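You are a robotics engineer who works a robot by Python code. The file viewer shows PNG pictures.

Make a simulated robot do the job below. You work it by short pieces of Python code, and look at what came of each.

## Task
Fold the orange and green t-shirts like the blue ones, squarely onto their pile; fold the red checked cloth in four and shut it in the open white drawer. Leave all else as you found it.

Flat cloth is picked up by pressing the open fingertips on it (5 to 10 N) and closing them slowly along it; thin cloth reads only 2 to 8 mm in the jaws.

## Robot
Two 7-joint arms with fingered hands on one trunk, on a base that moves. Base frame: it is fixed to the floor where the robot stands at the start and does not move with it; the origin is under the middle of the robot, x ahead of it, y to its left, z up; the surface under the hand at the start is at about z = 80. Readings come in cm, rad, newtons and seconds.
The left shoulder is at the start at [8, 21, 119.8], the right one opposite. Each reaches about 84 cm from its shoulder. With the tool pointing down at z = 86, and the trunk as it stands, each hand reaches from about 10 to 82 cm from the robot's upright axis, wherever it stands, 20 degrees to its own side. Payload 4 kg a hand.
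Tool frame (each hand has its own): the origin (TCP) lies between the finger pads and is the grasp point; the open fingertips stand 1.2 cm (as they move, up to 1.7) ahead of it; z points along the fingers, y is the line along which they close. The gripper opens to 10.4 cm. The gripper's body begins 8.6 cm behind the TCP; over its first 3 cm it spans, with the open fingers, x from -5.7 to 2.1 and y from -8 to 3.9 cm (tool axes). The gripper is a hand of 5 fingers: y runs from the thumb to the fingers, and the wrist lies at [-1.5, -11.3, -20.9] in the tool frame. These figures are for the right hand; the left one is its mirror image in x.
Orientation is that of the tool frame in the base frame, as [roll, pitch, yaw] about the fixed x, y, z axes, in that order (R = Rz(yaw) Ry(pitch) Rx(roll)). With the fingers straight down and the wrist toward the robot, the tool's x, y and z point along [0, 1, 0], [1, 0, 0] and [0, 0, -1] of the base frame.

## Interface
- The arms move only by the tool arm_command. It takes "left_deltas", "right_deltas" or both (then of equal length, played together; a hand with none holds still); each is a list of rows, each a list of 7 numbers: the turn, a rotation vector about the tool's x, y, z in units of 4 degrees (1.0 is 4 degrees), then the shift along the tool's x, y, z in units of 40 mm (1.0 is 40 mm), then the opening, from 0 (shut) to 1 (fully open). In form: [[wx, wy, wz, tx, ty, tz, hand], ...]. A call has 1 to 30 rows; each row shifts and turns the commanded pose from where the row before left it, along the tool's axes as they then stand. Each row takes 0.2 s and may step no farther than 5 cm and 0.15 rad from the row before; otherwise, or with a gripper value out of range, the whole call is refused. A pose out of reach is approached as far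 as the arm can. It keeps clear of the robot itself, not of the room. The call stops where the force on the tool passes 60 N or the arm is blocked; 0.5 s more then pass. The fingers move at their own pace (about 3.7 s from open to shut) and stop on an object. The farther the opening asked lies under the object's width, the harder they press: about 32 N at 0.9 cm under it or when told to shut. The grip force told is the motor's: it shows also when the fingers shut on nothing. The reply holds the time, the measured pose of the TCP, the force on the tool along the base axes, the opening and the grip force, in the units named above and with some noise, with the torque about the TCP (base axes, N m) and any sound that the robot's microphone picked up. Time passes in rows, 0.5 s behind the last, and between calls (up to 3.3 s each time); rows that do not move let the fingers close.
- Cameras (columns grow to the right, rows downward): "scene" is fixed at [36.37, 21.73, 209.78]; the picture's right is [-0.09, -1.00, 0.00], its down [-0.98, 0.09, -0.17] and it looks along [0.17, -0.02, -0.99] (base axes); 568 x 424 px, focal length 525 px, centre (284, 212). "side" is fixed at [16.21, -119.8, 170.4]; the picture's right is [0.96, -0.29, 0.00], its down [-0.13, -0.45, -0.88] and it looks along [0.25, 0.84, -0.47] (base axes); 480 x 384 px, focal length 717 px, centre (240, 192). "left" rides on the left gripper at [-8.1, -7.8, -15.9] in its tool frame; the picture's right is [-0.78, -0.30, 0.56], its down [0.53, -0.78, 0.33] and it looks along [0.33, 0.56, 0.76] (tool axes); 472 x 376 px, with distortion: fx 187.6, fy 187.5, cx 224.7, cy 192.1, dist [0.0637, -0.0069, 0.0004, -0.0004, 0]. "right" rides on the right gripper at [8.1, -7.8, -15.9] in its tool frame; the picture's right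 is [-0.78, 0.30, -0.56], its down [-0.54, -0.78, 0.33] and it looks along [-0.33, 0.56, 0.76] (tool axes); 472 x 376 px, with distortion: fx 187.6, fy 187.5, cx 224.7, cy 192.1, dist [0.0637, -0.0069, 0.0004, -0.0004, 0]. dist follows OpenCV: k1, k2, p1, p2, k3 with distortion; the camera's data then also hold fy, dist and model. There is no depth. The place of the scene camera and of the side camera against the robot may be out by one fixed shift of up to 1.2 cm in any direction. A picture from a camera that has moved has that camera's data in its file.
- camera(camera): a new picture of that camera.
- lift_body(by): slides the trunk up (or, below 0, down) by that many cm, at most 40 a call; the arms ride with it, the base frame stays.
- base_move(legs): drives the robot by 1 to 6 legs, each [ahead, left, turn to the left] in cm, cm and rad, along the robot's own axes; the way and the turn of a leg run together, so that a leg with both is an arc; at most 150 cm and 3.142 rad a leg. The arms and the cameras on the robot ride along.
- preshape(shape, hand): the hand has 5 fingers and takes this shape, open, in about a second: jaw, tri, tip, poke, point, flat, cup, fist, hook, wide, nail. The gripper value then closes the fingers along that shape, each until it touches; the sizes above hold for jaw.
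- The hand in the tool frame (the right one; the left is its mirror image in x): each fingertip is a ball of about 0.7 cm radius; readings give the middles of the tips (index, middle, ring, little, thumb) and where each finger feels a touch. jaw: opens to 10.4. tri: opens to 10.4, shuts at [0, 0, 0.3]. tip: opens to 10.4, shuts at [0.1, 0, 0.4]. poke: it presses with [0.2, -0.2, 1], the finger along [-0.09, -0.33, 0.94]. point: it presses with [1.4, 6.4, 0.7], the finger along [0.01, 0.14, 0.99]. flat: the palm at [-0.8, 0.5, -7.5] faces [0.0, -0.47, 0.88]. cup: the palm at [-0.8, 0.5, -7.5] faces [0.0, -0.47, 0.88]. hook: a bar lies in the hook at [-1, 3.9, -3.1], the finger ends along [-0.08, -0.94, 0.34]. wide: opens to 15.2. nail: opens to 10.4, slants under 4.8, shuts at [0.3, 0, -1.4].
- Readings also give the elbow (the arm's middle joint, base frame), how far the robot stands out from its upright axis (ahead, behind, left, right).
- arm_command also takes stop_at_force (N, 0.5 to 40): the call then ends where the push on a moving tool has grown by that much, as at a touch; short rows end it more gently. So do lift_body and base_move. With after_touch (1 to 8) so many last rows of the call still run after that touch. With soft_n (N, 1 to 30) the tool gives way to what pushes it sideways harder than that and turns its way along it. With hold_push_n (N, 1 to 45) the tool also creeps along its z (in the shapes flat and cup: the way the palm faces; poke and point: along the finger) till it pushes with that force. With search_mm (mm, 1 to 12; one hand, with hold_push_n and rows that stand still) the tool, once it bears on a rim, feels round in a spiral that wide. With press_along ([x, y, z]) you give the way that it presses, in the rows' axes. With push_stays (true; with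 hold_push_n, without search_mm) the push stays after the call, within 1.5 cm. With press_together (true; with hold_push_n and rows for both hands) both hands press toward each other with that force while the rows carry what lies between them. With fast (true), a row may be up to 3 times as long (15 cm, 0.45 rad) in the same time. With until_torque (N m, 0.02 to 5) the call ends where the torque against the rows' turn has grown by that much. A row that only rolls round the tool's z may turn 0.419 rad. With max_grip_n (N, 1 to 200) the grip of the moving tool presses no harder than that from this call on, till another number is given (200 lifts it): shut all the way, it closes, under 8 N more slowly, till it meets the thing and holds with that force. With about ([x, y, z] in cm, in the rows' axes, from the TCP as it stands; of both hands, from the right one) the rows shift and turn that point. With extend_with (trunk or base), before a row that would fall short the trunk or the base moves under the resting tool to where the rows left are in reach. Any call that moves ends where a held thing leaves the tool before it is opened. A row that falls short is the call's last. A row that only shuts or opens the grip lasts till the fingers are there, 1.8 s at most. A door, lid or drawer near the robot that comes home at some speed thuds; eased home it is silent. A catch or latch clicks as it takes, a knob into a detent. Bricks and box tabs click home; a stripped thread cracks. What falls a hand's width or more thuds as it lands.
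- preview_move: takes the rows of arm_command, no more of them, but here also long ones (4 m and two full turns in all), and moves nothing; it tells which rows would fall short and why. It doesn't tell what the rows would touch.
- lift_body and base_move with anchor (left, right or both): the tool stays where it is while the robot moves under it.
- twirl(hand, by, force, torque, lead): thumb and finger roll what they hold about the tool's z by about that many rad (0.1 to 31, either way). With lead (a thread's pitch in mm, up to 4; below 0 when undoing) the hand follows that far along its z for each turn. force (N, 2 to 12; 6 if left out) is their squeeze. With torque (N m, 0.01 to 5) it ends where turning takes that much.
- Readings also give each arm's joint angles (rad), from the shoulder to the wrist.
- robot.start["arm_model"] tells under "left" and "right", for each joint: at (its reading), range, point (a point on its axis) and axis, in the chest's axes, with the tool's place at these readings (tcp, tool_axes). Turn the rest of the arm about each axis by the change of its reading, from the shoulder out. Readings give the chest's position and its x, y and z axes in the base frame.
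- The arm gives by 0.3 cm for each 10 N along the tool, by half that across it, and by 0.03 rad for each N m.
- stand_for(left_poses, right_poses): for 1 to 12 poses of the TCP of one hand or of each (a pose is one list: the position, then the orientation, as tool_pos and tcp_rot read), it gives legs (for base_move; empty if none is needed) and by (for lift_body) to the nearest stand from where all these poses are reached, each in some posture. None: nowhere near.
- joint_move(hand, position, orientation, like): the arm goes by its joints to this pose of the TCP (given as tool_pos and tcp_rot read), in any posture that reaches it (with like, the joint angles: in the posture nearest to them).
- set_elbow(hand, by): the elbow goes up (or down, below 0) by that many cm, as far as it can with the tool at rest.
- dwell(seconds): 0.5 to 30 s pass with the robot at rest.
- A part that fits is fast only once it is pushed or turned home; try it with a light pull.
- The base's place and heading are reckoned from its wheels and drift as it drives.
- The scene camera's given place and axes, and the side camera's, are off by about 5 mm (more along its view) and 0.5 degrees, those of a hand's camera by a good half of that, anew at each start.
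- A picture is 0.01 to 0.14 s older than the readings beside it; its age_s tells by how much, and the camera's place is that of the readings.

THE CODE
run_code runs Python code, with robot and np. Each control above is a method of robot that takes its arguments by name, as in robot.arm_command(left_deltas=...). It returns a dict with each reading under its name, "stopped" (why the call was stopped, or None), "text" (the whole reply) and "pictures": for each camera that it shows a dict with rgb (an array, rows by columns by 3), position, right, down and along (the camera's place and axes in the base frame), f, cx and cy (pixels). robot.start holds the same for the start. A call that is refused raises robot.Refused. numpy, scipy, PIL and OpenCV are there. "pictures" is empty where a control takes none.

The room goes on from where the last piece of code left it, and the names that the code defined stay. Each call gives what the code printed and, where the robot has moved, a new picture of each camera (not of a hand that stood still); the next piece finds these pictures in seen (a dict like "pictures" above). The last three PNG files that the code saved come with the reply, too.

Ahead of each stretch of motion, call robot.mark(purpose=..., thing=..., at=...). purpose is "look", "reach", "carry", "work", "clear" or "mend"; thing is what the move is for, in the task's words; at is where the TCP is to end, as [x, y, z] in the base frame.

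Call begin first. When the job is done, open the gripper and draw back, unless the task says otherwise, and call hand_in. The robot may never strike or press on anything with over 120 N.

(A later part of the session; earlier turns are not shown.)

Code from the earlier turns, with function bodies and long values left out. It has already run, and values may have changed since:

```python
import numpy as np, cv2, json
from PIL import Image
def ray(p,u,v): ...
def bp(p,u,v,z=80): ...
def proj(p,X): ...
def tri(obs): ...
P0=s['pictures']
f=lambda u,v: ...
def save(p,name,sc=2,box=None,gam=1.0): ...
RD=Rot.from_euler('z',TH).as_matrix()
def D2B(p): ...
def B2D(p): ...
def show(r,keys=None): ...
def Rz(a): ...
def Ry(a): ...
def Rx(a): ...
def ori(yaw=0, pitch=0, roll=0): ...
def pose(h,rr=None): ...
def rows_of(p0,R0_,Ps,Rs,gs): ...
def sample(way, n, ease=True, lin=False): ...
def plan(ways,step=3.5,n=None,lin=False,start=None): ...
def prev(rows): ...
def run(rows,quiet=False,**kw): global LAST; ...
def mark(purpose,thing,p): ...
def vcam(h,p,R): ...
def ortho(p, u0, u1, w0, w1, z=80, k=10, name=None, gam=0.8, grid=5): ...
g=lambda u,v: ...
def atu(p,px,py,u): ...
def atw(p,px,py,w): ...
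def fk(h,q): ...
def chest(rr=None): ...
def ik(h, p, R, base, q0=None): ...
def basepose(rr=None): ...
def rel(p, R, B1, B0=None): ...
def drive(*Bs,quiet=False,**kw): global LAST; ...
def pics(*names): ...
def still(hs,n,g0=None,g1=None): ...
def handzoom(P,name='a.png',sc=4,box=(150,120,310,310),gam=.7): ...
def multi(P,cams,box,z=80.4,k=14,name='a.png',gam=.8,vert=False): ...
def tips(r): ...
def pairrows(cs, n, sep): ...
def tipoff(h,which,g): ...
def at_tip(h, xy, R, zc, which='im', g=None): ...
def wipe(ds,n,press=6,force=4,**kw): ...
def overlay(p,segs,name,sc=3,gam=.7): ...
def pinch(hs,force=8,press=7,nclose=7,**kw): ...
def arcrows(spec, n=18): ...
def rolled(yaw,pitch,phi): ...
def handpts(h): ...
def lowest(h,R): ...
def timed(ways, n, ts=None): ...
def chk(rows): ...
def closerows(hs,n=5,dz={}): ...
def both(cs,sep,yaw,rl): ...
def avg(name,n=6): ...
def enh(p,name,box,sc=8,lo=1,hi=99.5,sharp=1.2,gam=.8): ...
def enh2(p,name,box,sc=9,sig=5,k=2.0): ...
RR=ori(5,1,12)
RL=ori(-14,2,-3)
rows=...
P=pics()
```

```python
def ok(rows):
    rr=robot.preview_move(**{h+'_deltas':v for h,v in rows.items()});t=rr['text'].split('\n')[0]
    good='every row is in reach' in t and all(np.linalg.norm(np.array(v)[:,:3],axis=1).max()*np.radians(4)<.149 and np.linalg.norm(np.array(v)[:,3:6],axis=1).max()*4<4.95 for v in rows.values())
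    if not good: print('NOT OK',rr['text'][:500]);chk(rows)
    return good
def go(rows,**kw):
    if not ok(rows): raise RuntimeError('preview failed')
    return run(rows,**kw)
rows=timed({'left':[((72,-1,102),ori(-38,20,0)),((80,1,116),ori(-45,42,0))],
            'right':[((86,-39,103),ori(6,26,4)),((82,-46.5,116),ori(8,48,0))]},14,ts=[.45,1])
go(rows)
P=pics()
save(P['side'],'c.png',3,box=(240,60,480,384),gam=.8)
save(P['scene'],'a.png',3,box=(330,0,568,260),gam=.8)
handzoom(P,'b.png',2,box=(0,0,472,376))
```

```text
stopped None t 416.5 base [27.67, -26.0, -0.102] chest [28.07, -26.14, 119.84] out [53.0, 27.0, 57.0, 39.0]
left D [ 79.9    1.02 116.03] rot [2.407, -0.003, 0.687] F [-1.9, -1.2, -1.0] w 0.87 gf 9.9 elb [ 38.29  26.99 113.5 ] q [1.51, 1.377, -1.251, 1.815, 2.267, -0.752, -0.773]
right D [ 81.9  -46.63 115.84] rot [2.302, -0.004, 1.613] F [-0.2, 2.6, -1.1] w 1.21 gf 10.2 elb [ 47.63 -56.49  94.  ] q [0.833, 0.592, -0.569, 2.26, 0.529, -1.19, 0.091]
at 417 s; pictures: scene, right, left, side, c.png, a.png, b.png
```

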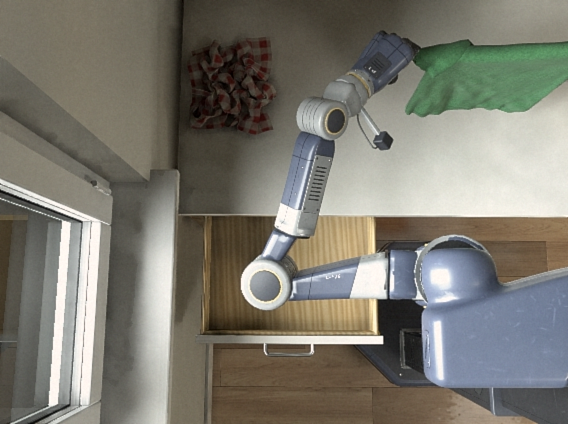

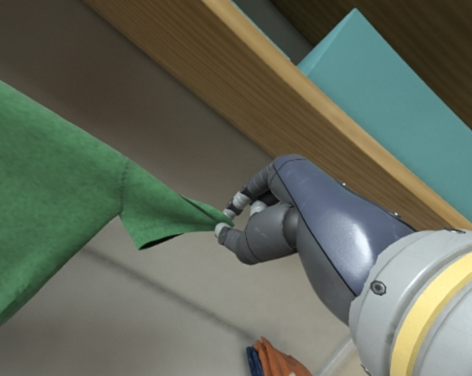

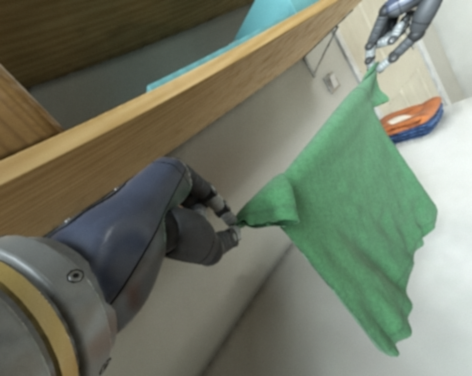

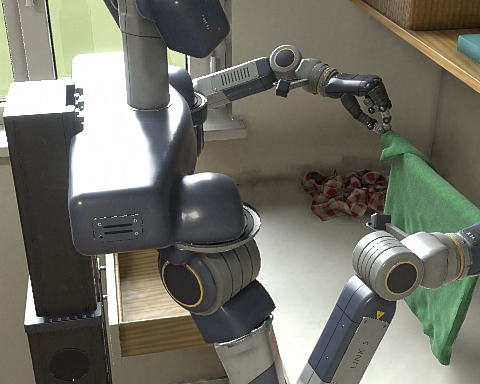

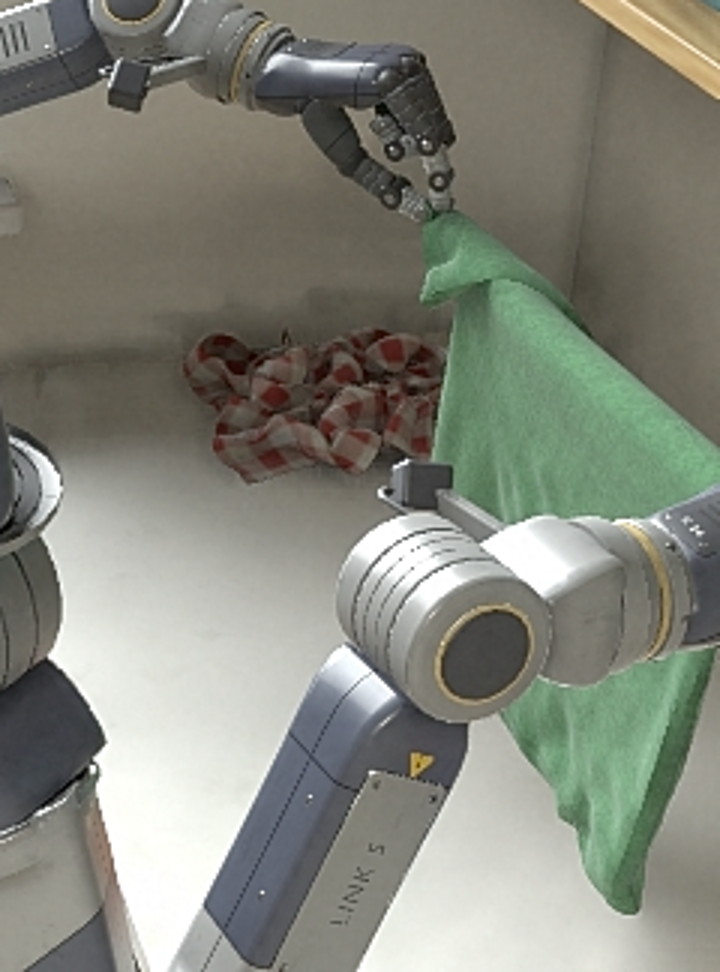

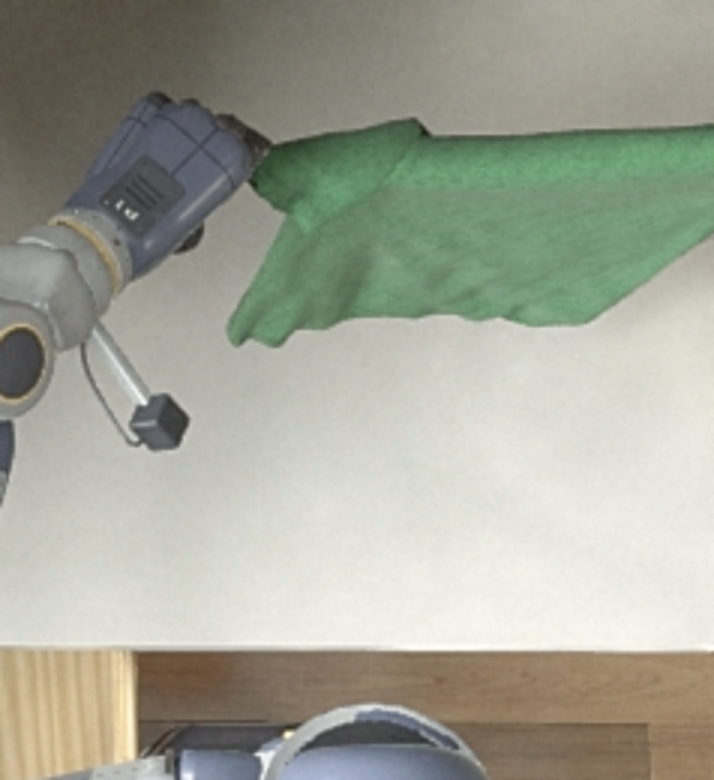

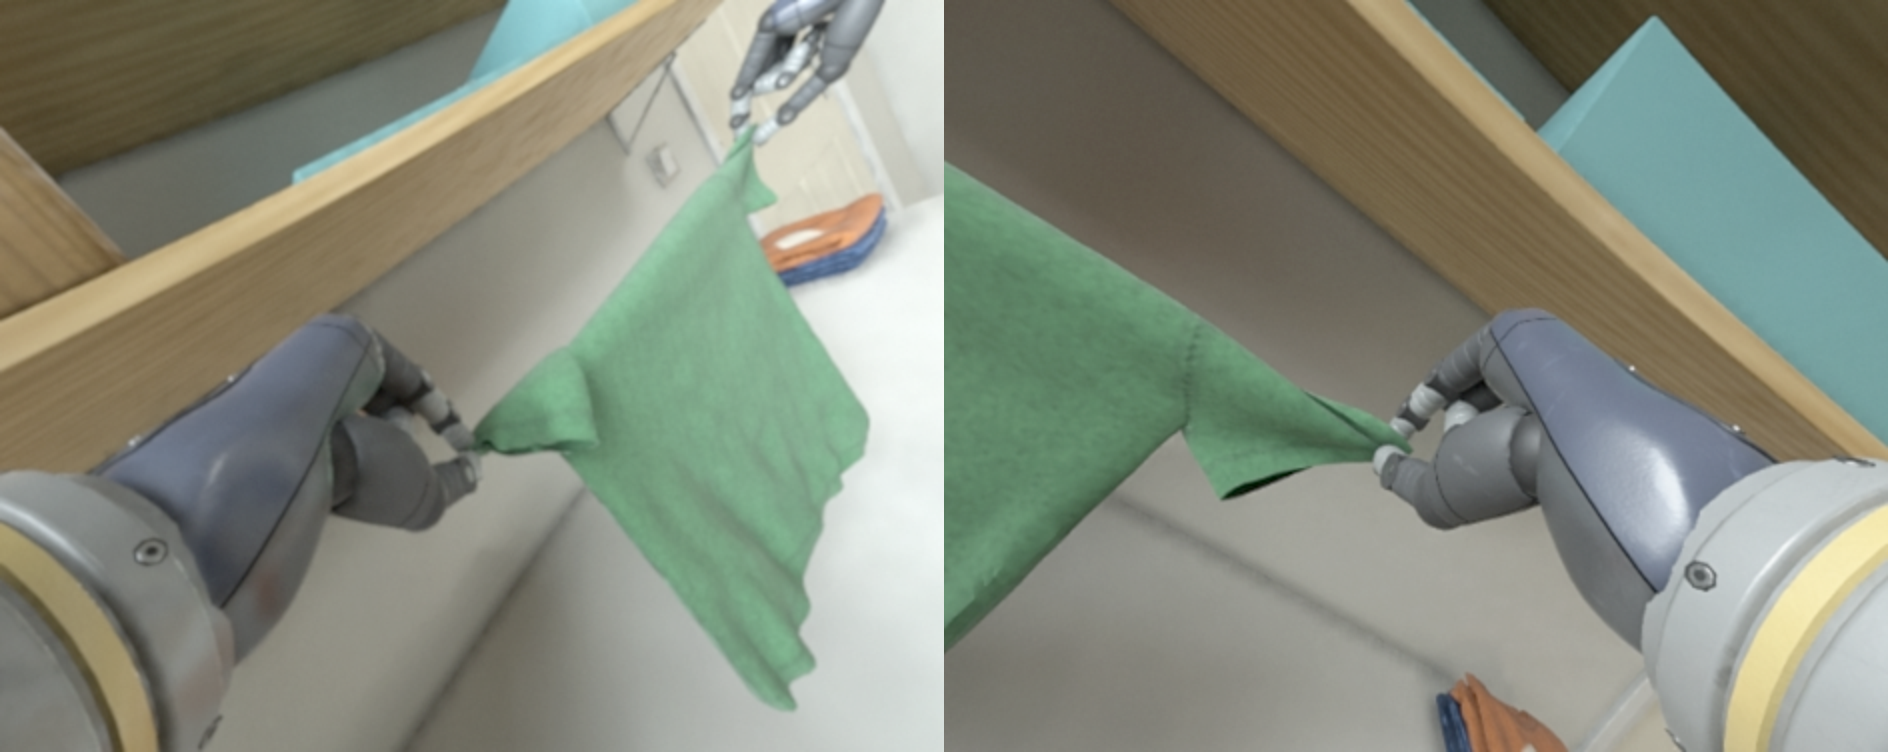

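```python
for nm,s_,l_ in(('hem L',(407.5,115),(396,355)),('hem R',(526,108),(434,213))):
    X,e=tri([(P['scene'],*s_),(P['left'],*l_)]);print(nm,B2D(X),e)
X,e=tri([(P['side'],449,364),(P['left'],434,213)]);print('hem R side',B2D(X),e)
A={h:avg(h,6) for h in('left','side','scene')}
enh2(A['left'],'a.png',(225,50,445,365),4,k=1.0)
enh2(A['side'],'b.png',(365,110,480,260),8,k=.5)
enh2(A['scene'],'c.png',(390,25,568,130),7,k=.5)
```

```text
hem L [78.34 -4.64 88.95] [array([0.8, 0.9]), array([-2.8,  0.2])]
hem R [ 80.65 -34.41  86.31] [array([0.2, 3.2]), array([-6.1, -0.4])]
hem R side [ 79.75 -33.28  87.41] [array([-2.3,  1.2]), array([-3.3, -0.9])]
code101:5: RuntimeWarning: invalid value encountered in log
  L=np.log(a.mean(2)+8);B=cv2.GaussianBlur(L,(0,0),sc*sig);B2=cv2.GaussianBlur(L,(0,0),sc*1.5)
code101:7: RuntimeWarning: invalid value encountered in cast
  Image.fromarray(np.clip(a/(a.mean(2,keepdims=True)+1)*out[...,None]*135,0,255).astype(np.uint8)).save(name)
at 418 s; pictures: a.png, b.png, c.png
```

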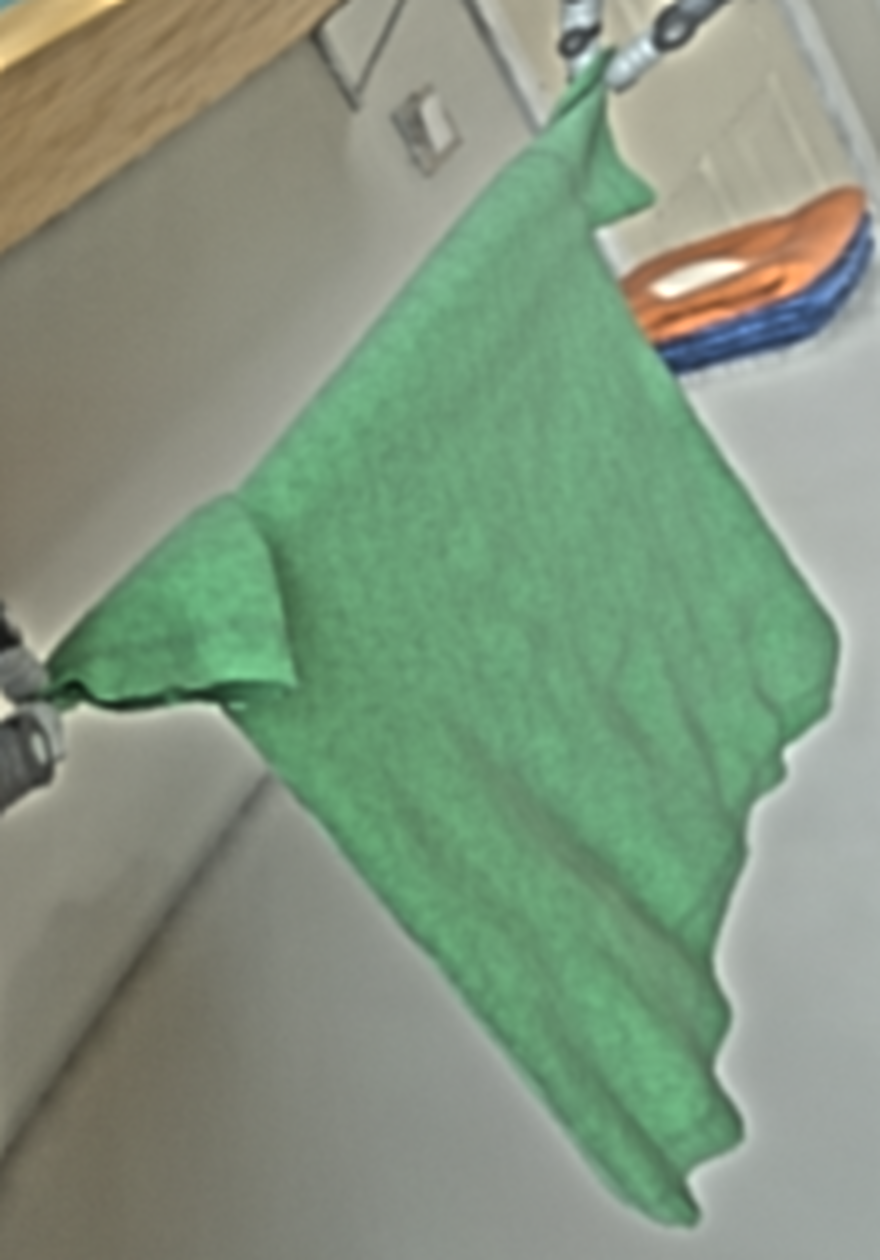

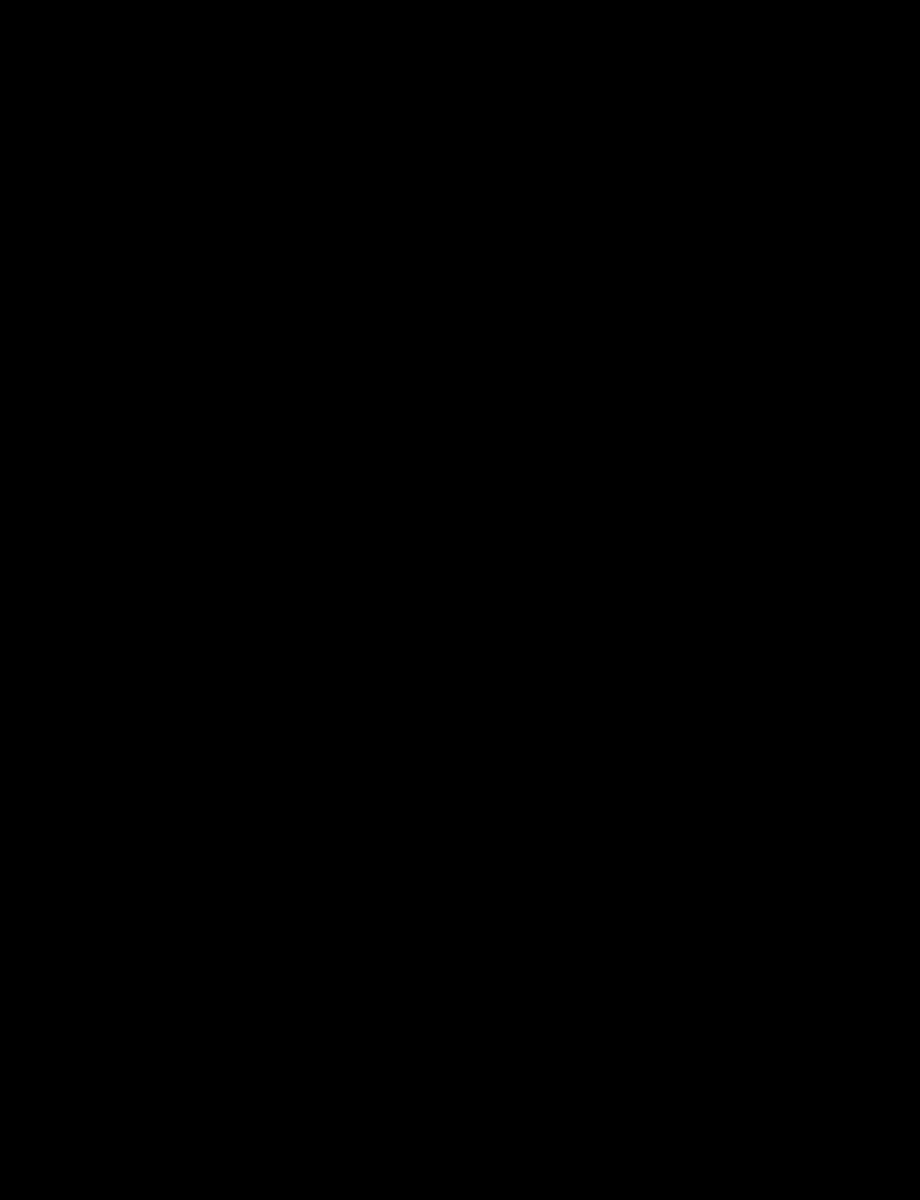

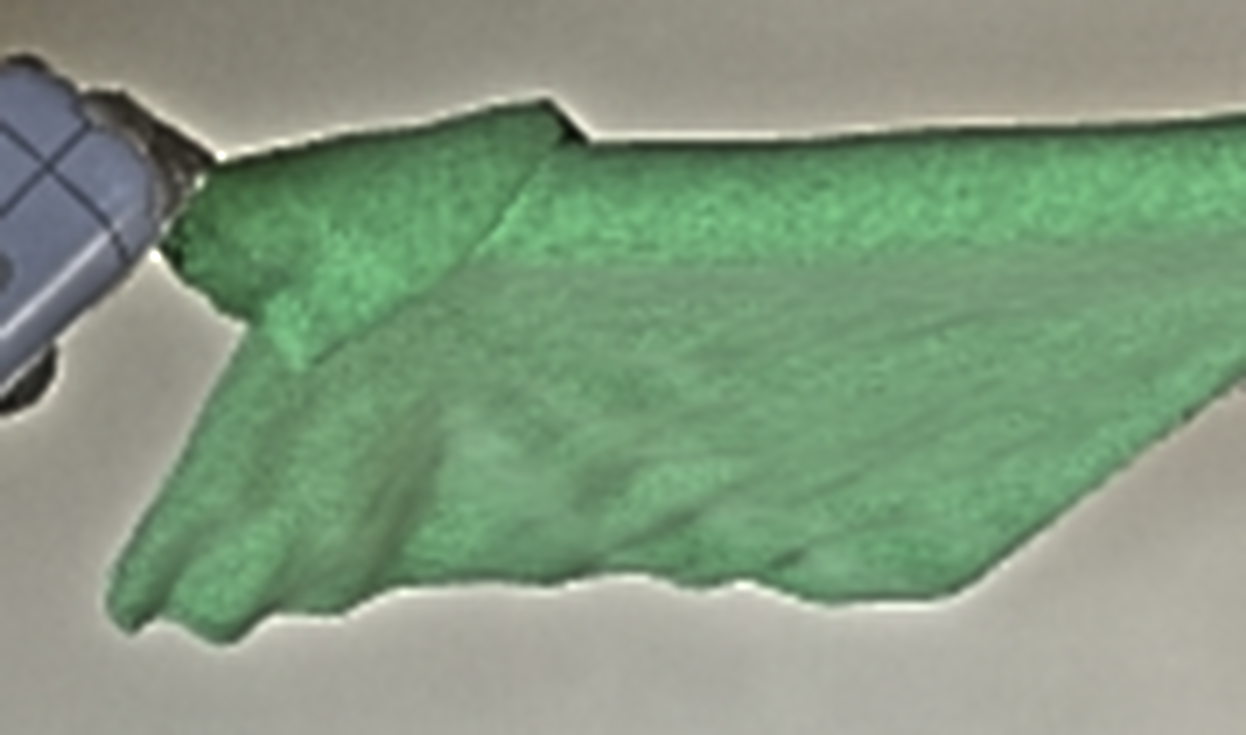

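```python
def front(p,u,w0,w1,z0,z1,k=14,gam=.7):
    ws=w1-(np.arange(int((w1-w0)*k))+.5)/k;zs=z1-(np.arange(int((z1-z0)*k))+.5)/k
    Z,W=np.meshgrid(zs,ws,indexing='ij');X=np.stack([np.full_like(Z,u),W,Z],-1).reshape(-1,3)@RD.T
    q=proj(p,X);Xc=X-np.array(p['position']);q[(Xc@np.array(p['along']))/np.linalg.norm(Xc,axis=1)<.4,:2]=-10
    im=cv2.remap(np.asarray(p['rgb']).astype(np.float32),q[:,0].reshape(Z.shape).astype(np.float32),q[:,1].reshape(Z.shape).astype(np.float32),cv2.INTER_CUBIC)
    im=np.clip(im+1.5*(im-cv2.GaussianBlur(im,(0,0),k*.6)),0,255)
    im=((im/255.)**gam*255).astype(np.uint8)
    for z in range(int(z0),int(z1)+1,5): cv2.putText(im,'- '+str(z),(0,int((z1-z)*k)+4),0,.45,(200,0,200),1,cv2.LINE_AA)
    for w in range(int(w0),int(w1)+1,5): cv2.putText(im,str(w),(int((w1-w)*k)-10,12),0,.42,(200,0,200),1,cv2.LINE_AA)
    return im
A['right']=avg('right',3)
Image.fromarray(np.hstack([front(A[c],80.5,-50,5,80,120) for c in('left','right')])).save('a.png')
Image.fromarray(front(A['scene'],81.8,-50,5,80,120,k=20)).save('b.png')
save(A['side'],'c.png',7,box=(390,270,480,384),gam=.8)
```

```text
at 418 s; pictures: a.png, b.png, c.png
```

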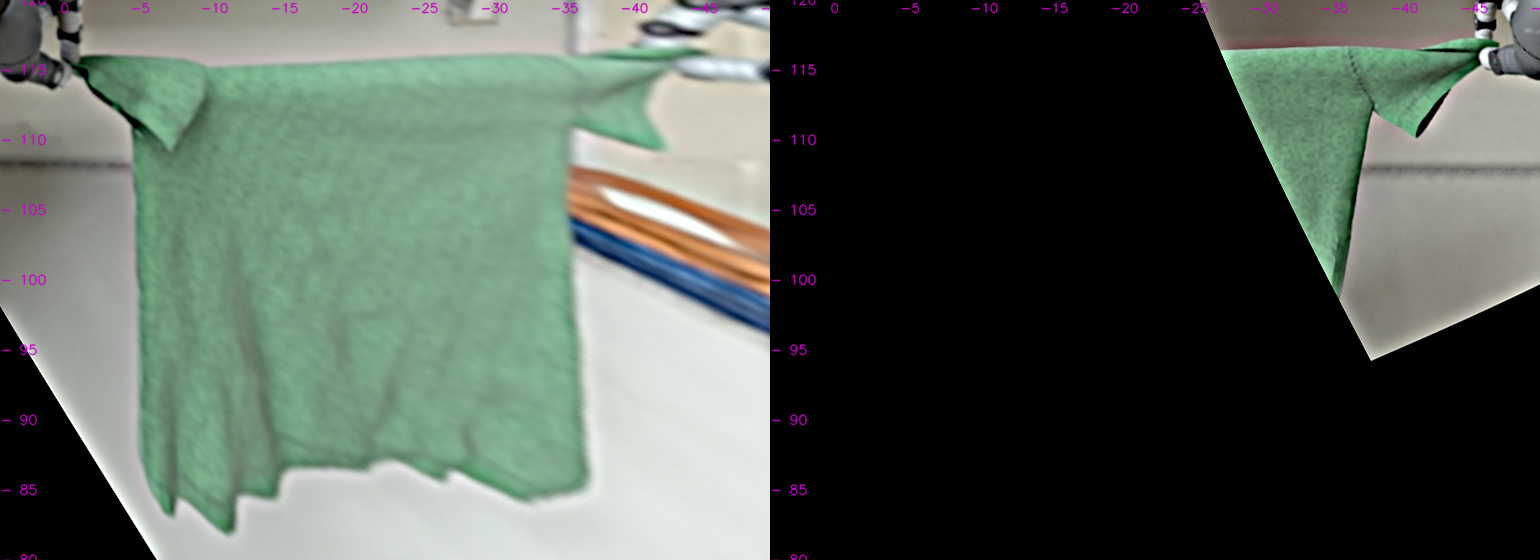

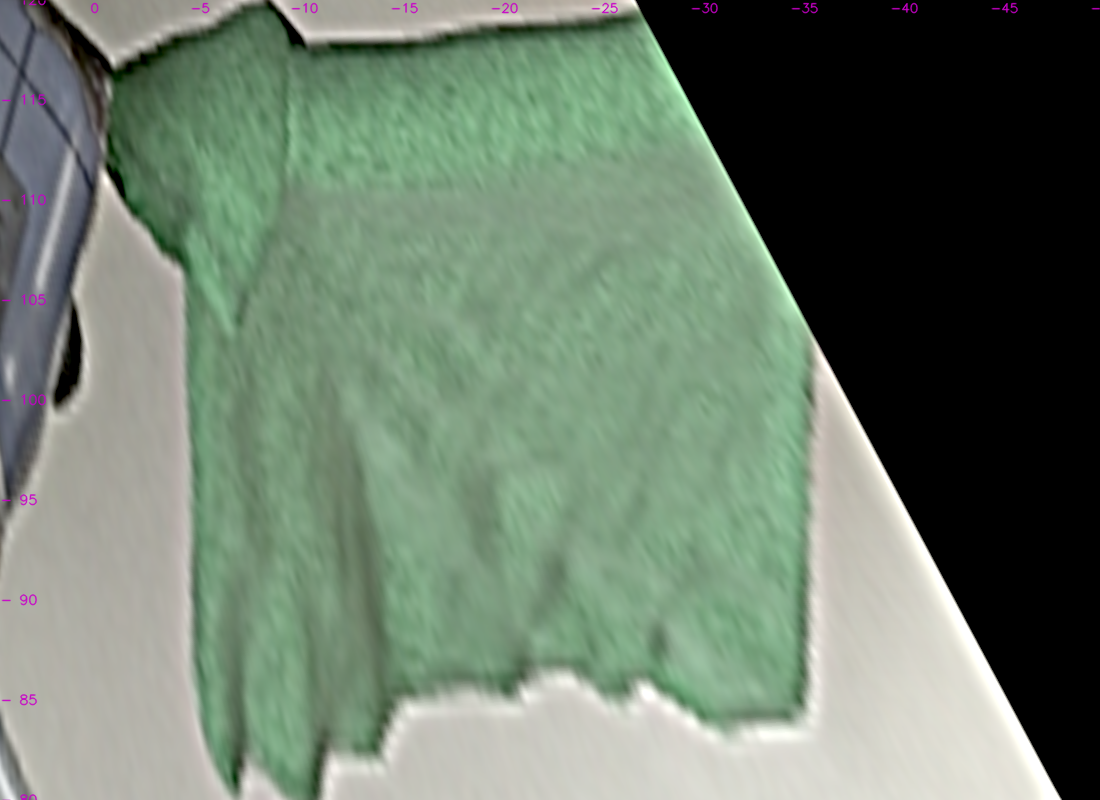

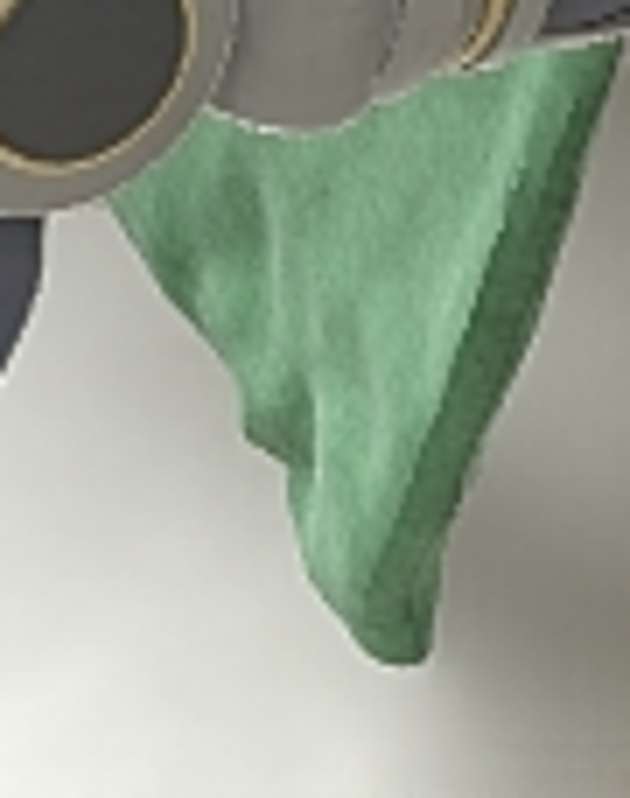

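```python
def pair(cs,B=None):
    # cs: (u,z,pitch,yawL,yawR,sep,wc)
    out={'left':[],'right':[]}
    for u,z,pt,yl,yr,sep,wc in cs:
        for h,sg,y in(('left',1,yl),('right',-1,yr)):
            p,R=np.array([u,wc+sg*sep/2,z]),ori(y,pt,0)
            out[h].append(rel(p,R,B) if B is not None else (p,R))
    return out
B1=(13,-23.2,0)
rows=timed(pair([(58,114,42,-45,8,48,-23),(51,110.5,36,-47,8,48,-23),(53,104,28,-50,6,48,-23),(64,96.5,18,-58,4,48,-23),(55.5,82.3,4,-70,0,48,-23),(66,82,2,-72,-3,48,-23)],B1),30)
print(ok(rows))
```

```text
NOT OK right hand would fall short: row 7, 8, 9, 10 (row 7: the arm would meet the robot's body; short by 0.9 cm and 0.017 rad; another posture of the arm reaches the last pose; with extend_with the robot looks for a place from which the rows are in reach)
left fingertips at the last pose, as now bent (base frame): [[82.8, -8.2, 81.8], [83.6, -6.7, 87.9], [85.1, -6.3, 88.6], [86.3, -5.8, 89.1], [82.6, -6.8, 81.8]]
right fingertips at the last pose, as now bent (base frame): [[78.7, -55.0, 81.8], [77.4,
left 30 max rot 0.06651371784426047 max step 4.51391277947986
right 30 max rot 0.05256744970352621 max step 4.513912779479859
False
at 418 s; pictures: scene, side
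```

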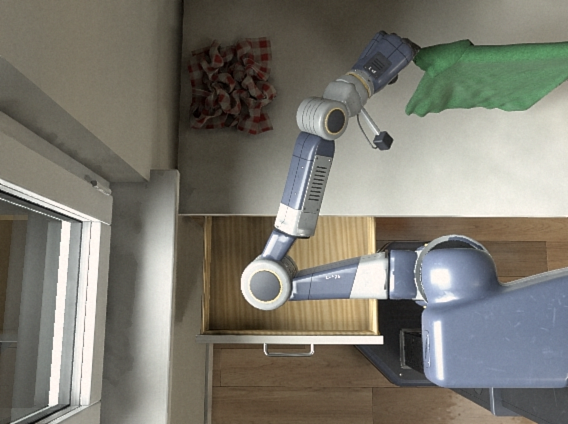

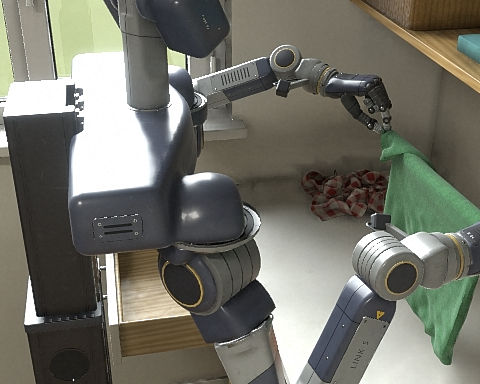

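```python
B1=(6,-23.2,0)
rows=timed(pair([(54,113,42,-45,8,48,-23),(51,110,36,-47,8,48,-23),(53,104,28,-50,6,48,-23),(64,96.5,18,-58,4,48,-23),(55.5,82.3,4,-70,0,48,-23),(66,82,2,-72,-3,48,-23)],B1),30)
print(ok(rows))
save(P0['scene'] if 'scene' in P0 else P['scene'],'a.png',2,gam=.8)
```

```text
True
at 418 s; pictures: scene, side, a.png
```

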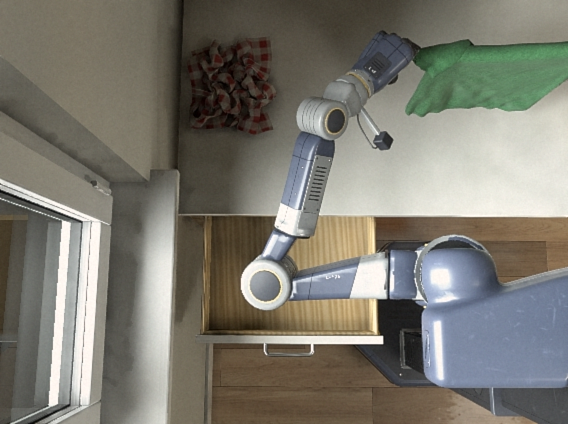

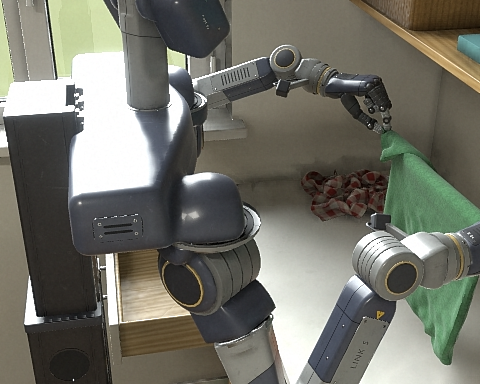

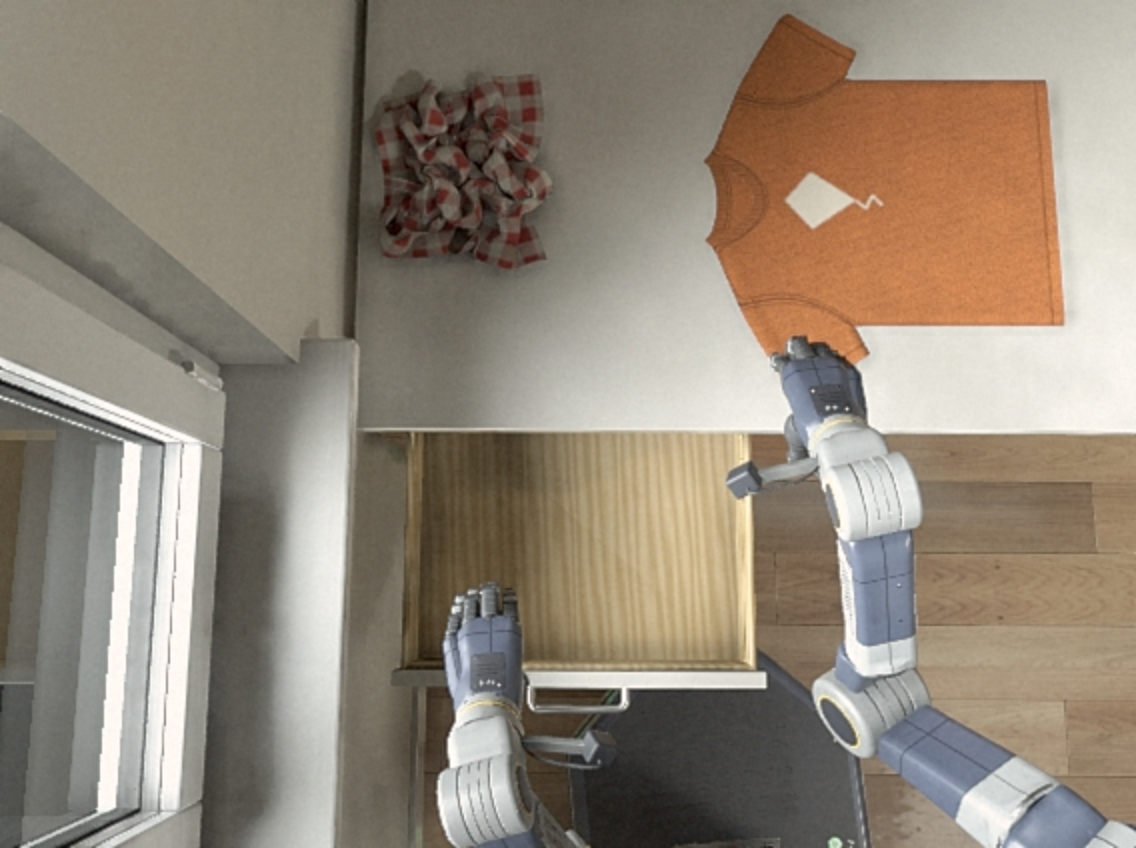

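```python
mark('carry','green t-shirt',(64,-23,97.5))
drive(B1,quiet=True);print(basepose())
rows=timed(pair([(51.5,110.5,36,-47,8,48,-23),(53,104.5,28,-50,6,48,-23),(64,98,18,-58,4,48,-23)]),14,ts=[.35,.6,1])
go(rows)
P=pics()
save(P['side'],'c.png',3,box=(180,140,480,384),gam=.8)
save(P['scene'],'a.png',3,box=(330,60,568,300),gam=.8)
handzoom(P,'b.png',2,box=(0,0,472,376))
```

```text
[  6.04 -23.25  -0.17]
stopped None t 423.7 base [3.78, -23.71, -0.099] chest [4.35, -23.86, 119.88] out [63.0, 27.0, 54.0, 38.0]
left D [64.05  0.98 97.94] rot [2.824, 0.003, 0.467] F [-0.6, -3.0, 0.7] w 0.87 gf 9.9 elb [ 26.83  24.08 113.  ] q [1.063, 1.347, -1.47, 1.272, 2.122, -0.991, -1.051]
right D [ 64.04 -46.98  97.97] rot [2.829, 0.0, 1.545] F [-1.5, 2.5, -1.1] w 1.08 gf 10.3 elb [ 25.25 -55.64  94.2 ] q [0.714, 0.597, -0.707, 1.838, 0.36, -1.3, 0.124]
at 424 s; pictures: scene, right, left, side, c.png, a.png, b.png
```

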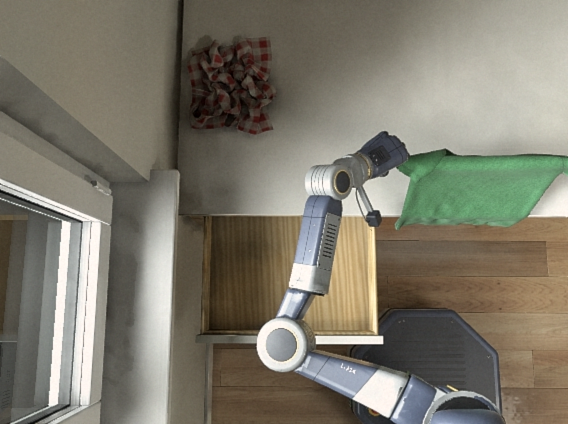

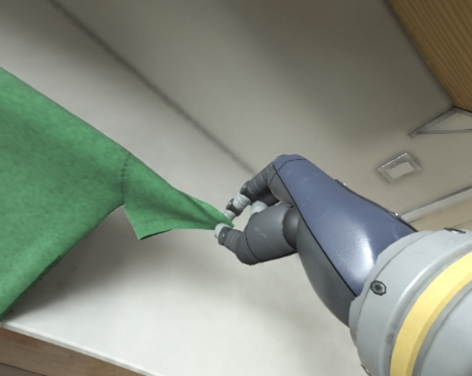

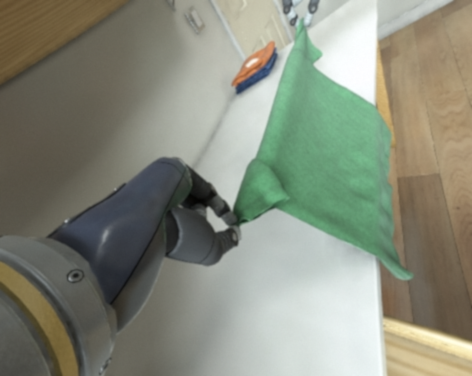

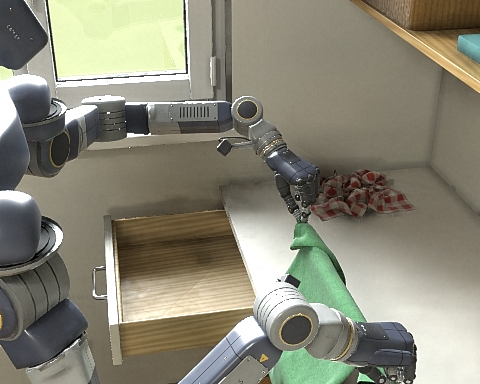

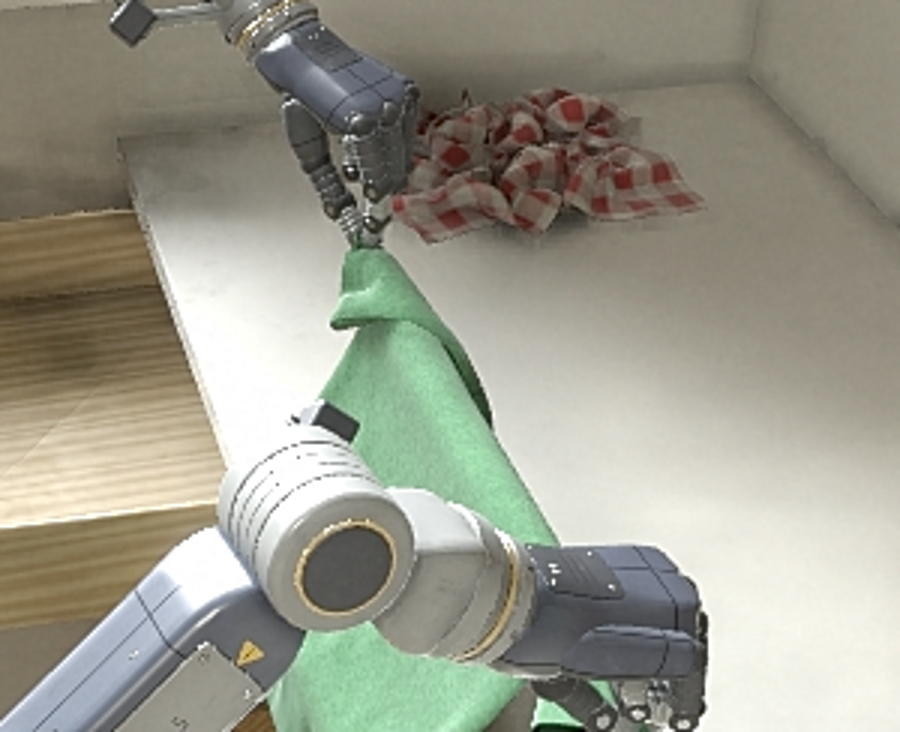

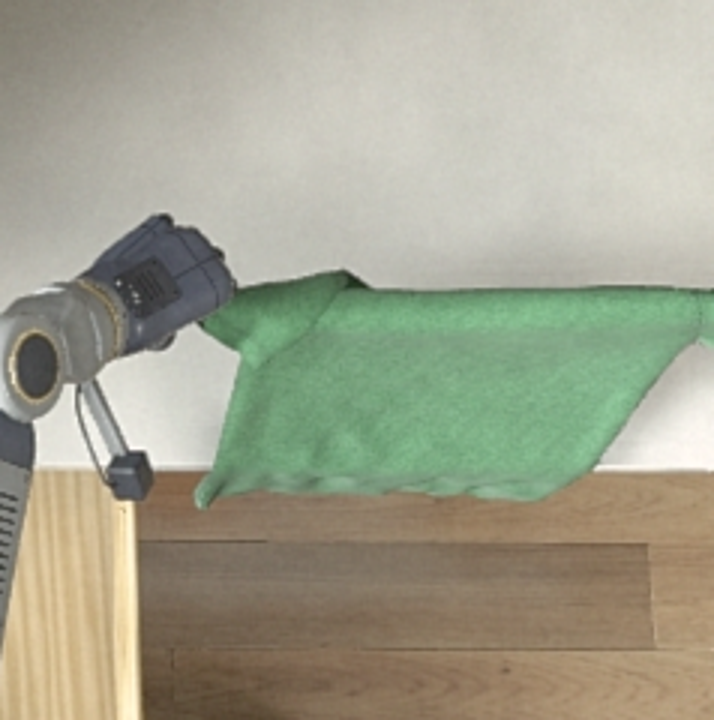

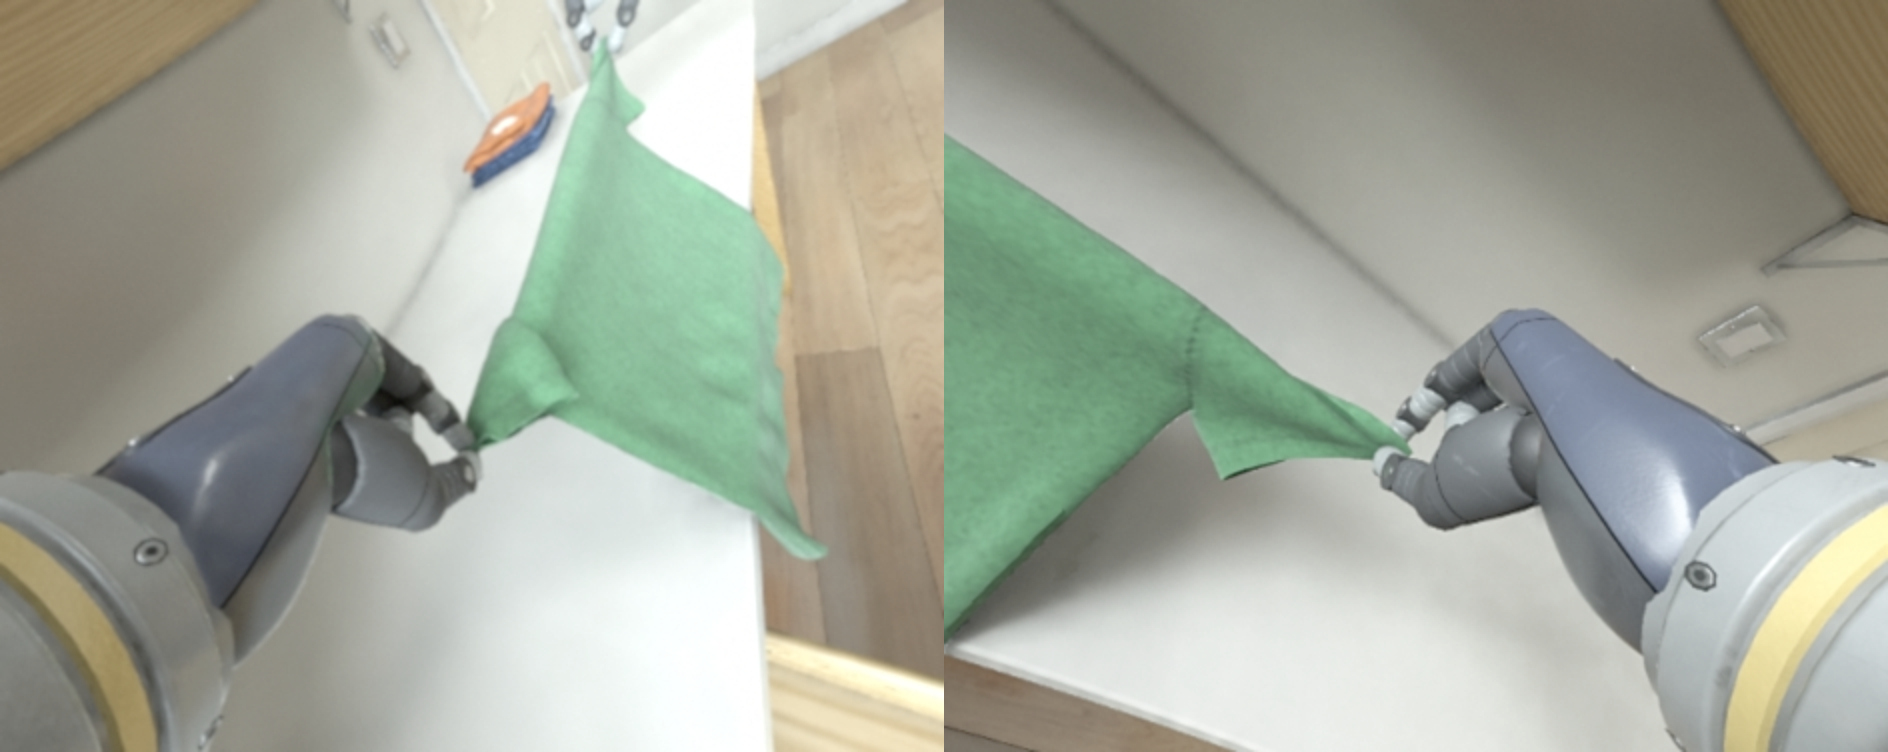

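```python
mark('work','green t-shirt',(54.5,-23,82.6))
rows=timed(pair([(64,94.5,14,-60,3,47.5,-23),(60,91,10,-64,2,47.5,-23),(56.3,86.8,6,-68,1,47.5,-23),(54.5,82.8,4,-70,0,47.5,-23)]),13,ts=[.2,.48,.76,1])
go(rows)
P=pics()
save(P['side'],'c.png',3,box=(180,180,480,384),gam=.8)
save(P['scene'],'a.png',3,box=(330,60,568,300),gam=.8)
handzoom(P,'b.png',2,box=(0,0,472,376))
```

```text
stopped None t 427.5 base [3.78, -23.71, -0.099] chest [4.33, -23.85, 119.75] out [55.0, 27.0, 54.0, 30.0]
left D [54.56  0.81 82.77] rot [3.074, -0.003, 0.252] F [-1.1, -2.2, -0.8] w 0.87 gf 9.6 elb [ 24.1   24.12 109.5 ] q [1.148, 1.21, -1.763, 1.391, 1.92, -0.956, -1.204]
right D [ 54.56 -46.73  82.75] rot [3.073, 0.003, 1.471] F [-0.5, 2.1, 0.0] w 1.08 gf 9.5 elb [ 14.55 -46.82  89.79] q [0.857, 0.112, -0.77, 1.876, 0.119, -1.241, -0.054]
at 428 s; pictures: scene, right, left, side, c.png, a.png, b.png
```

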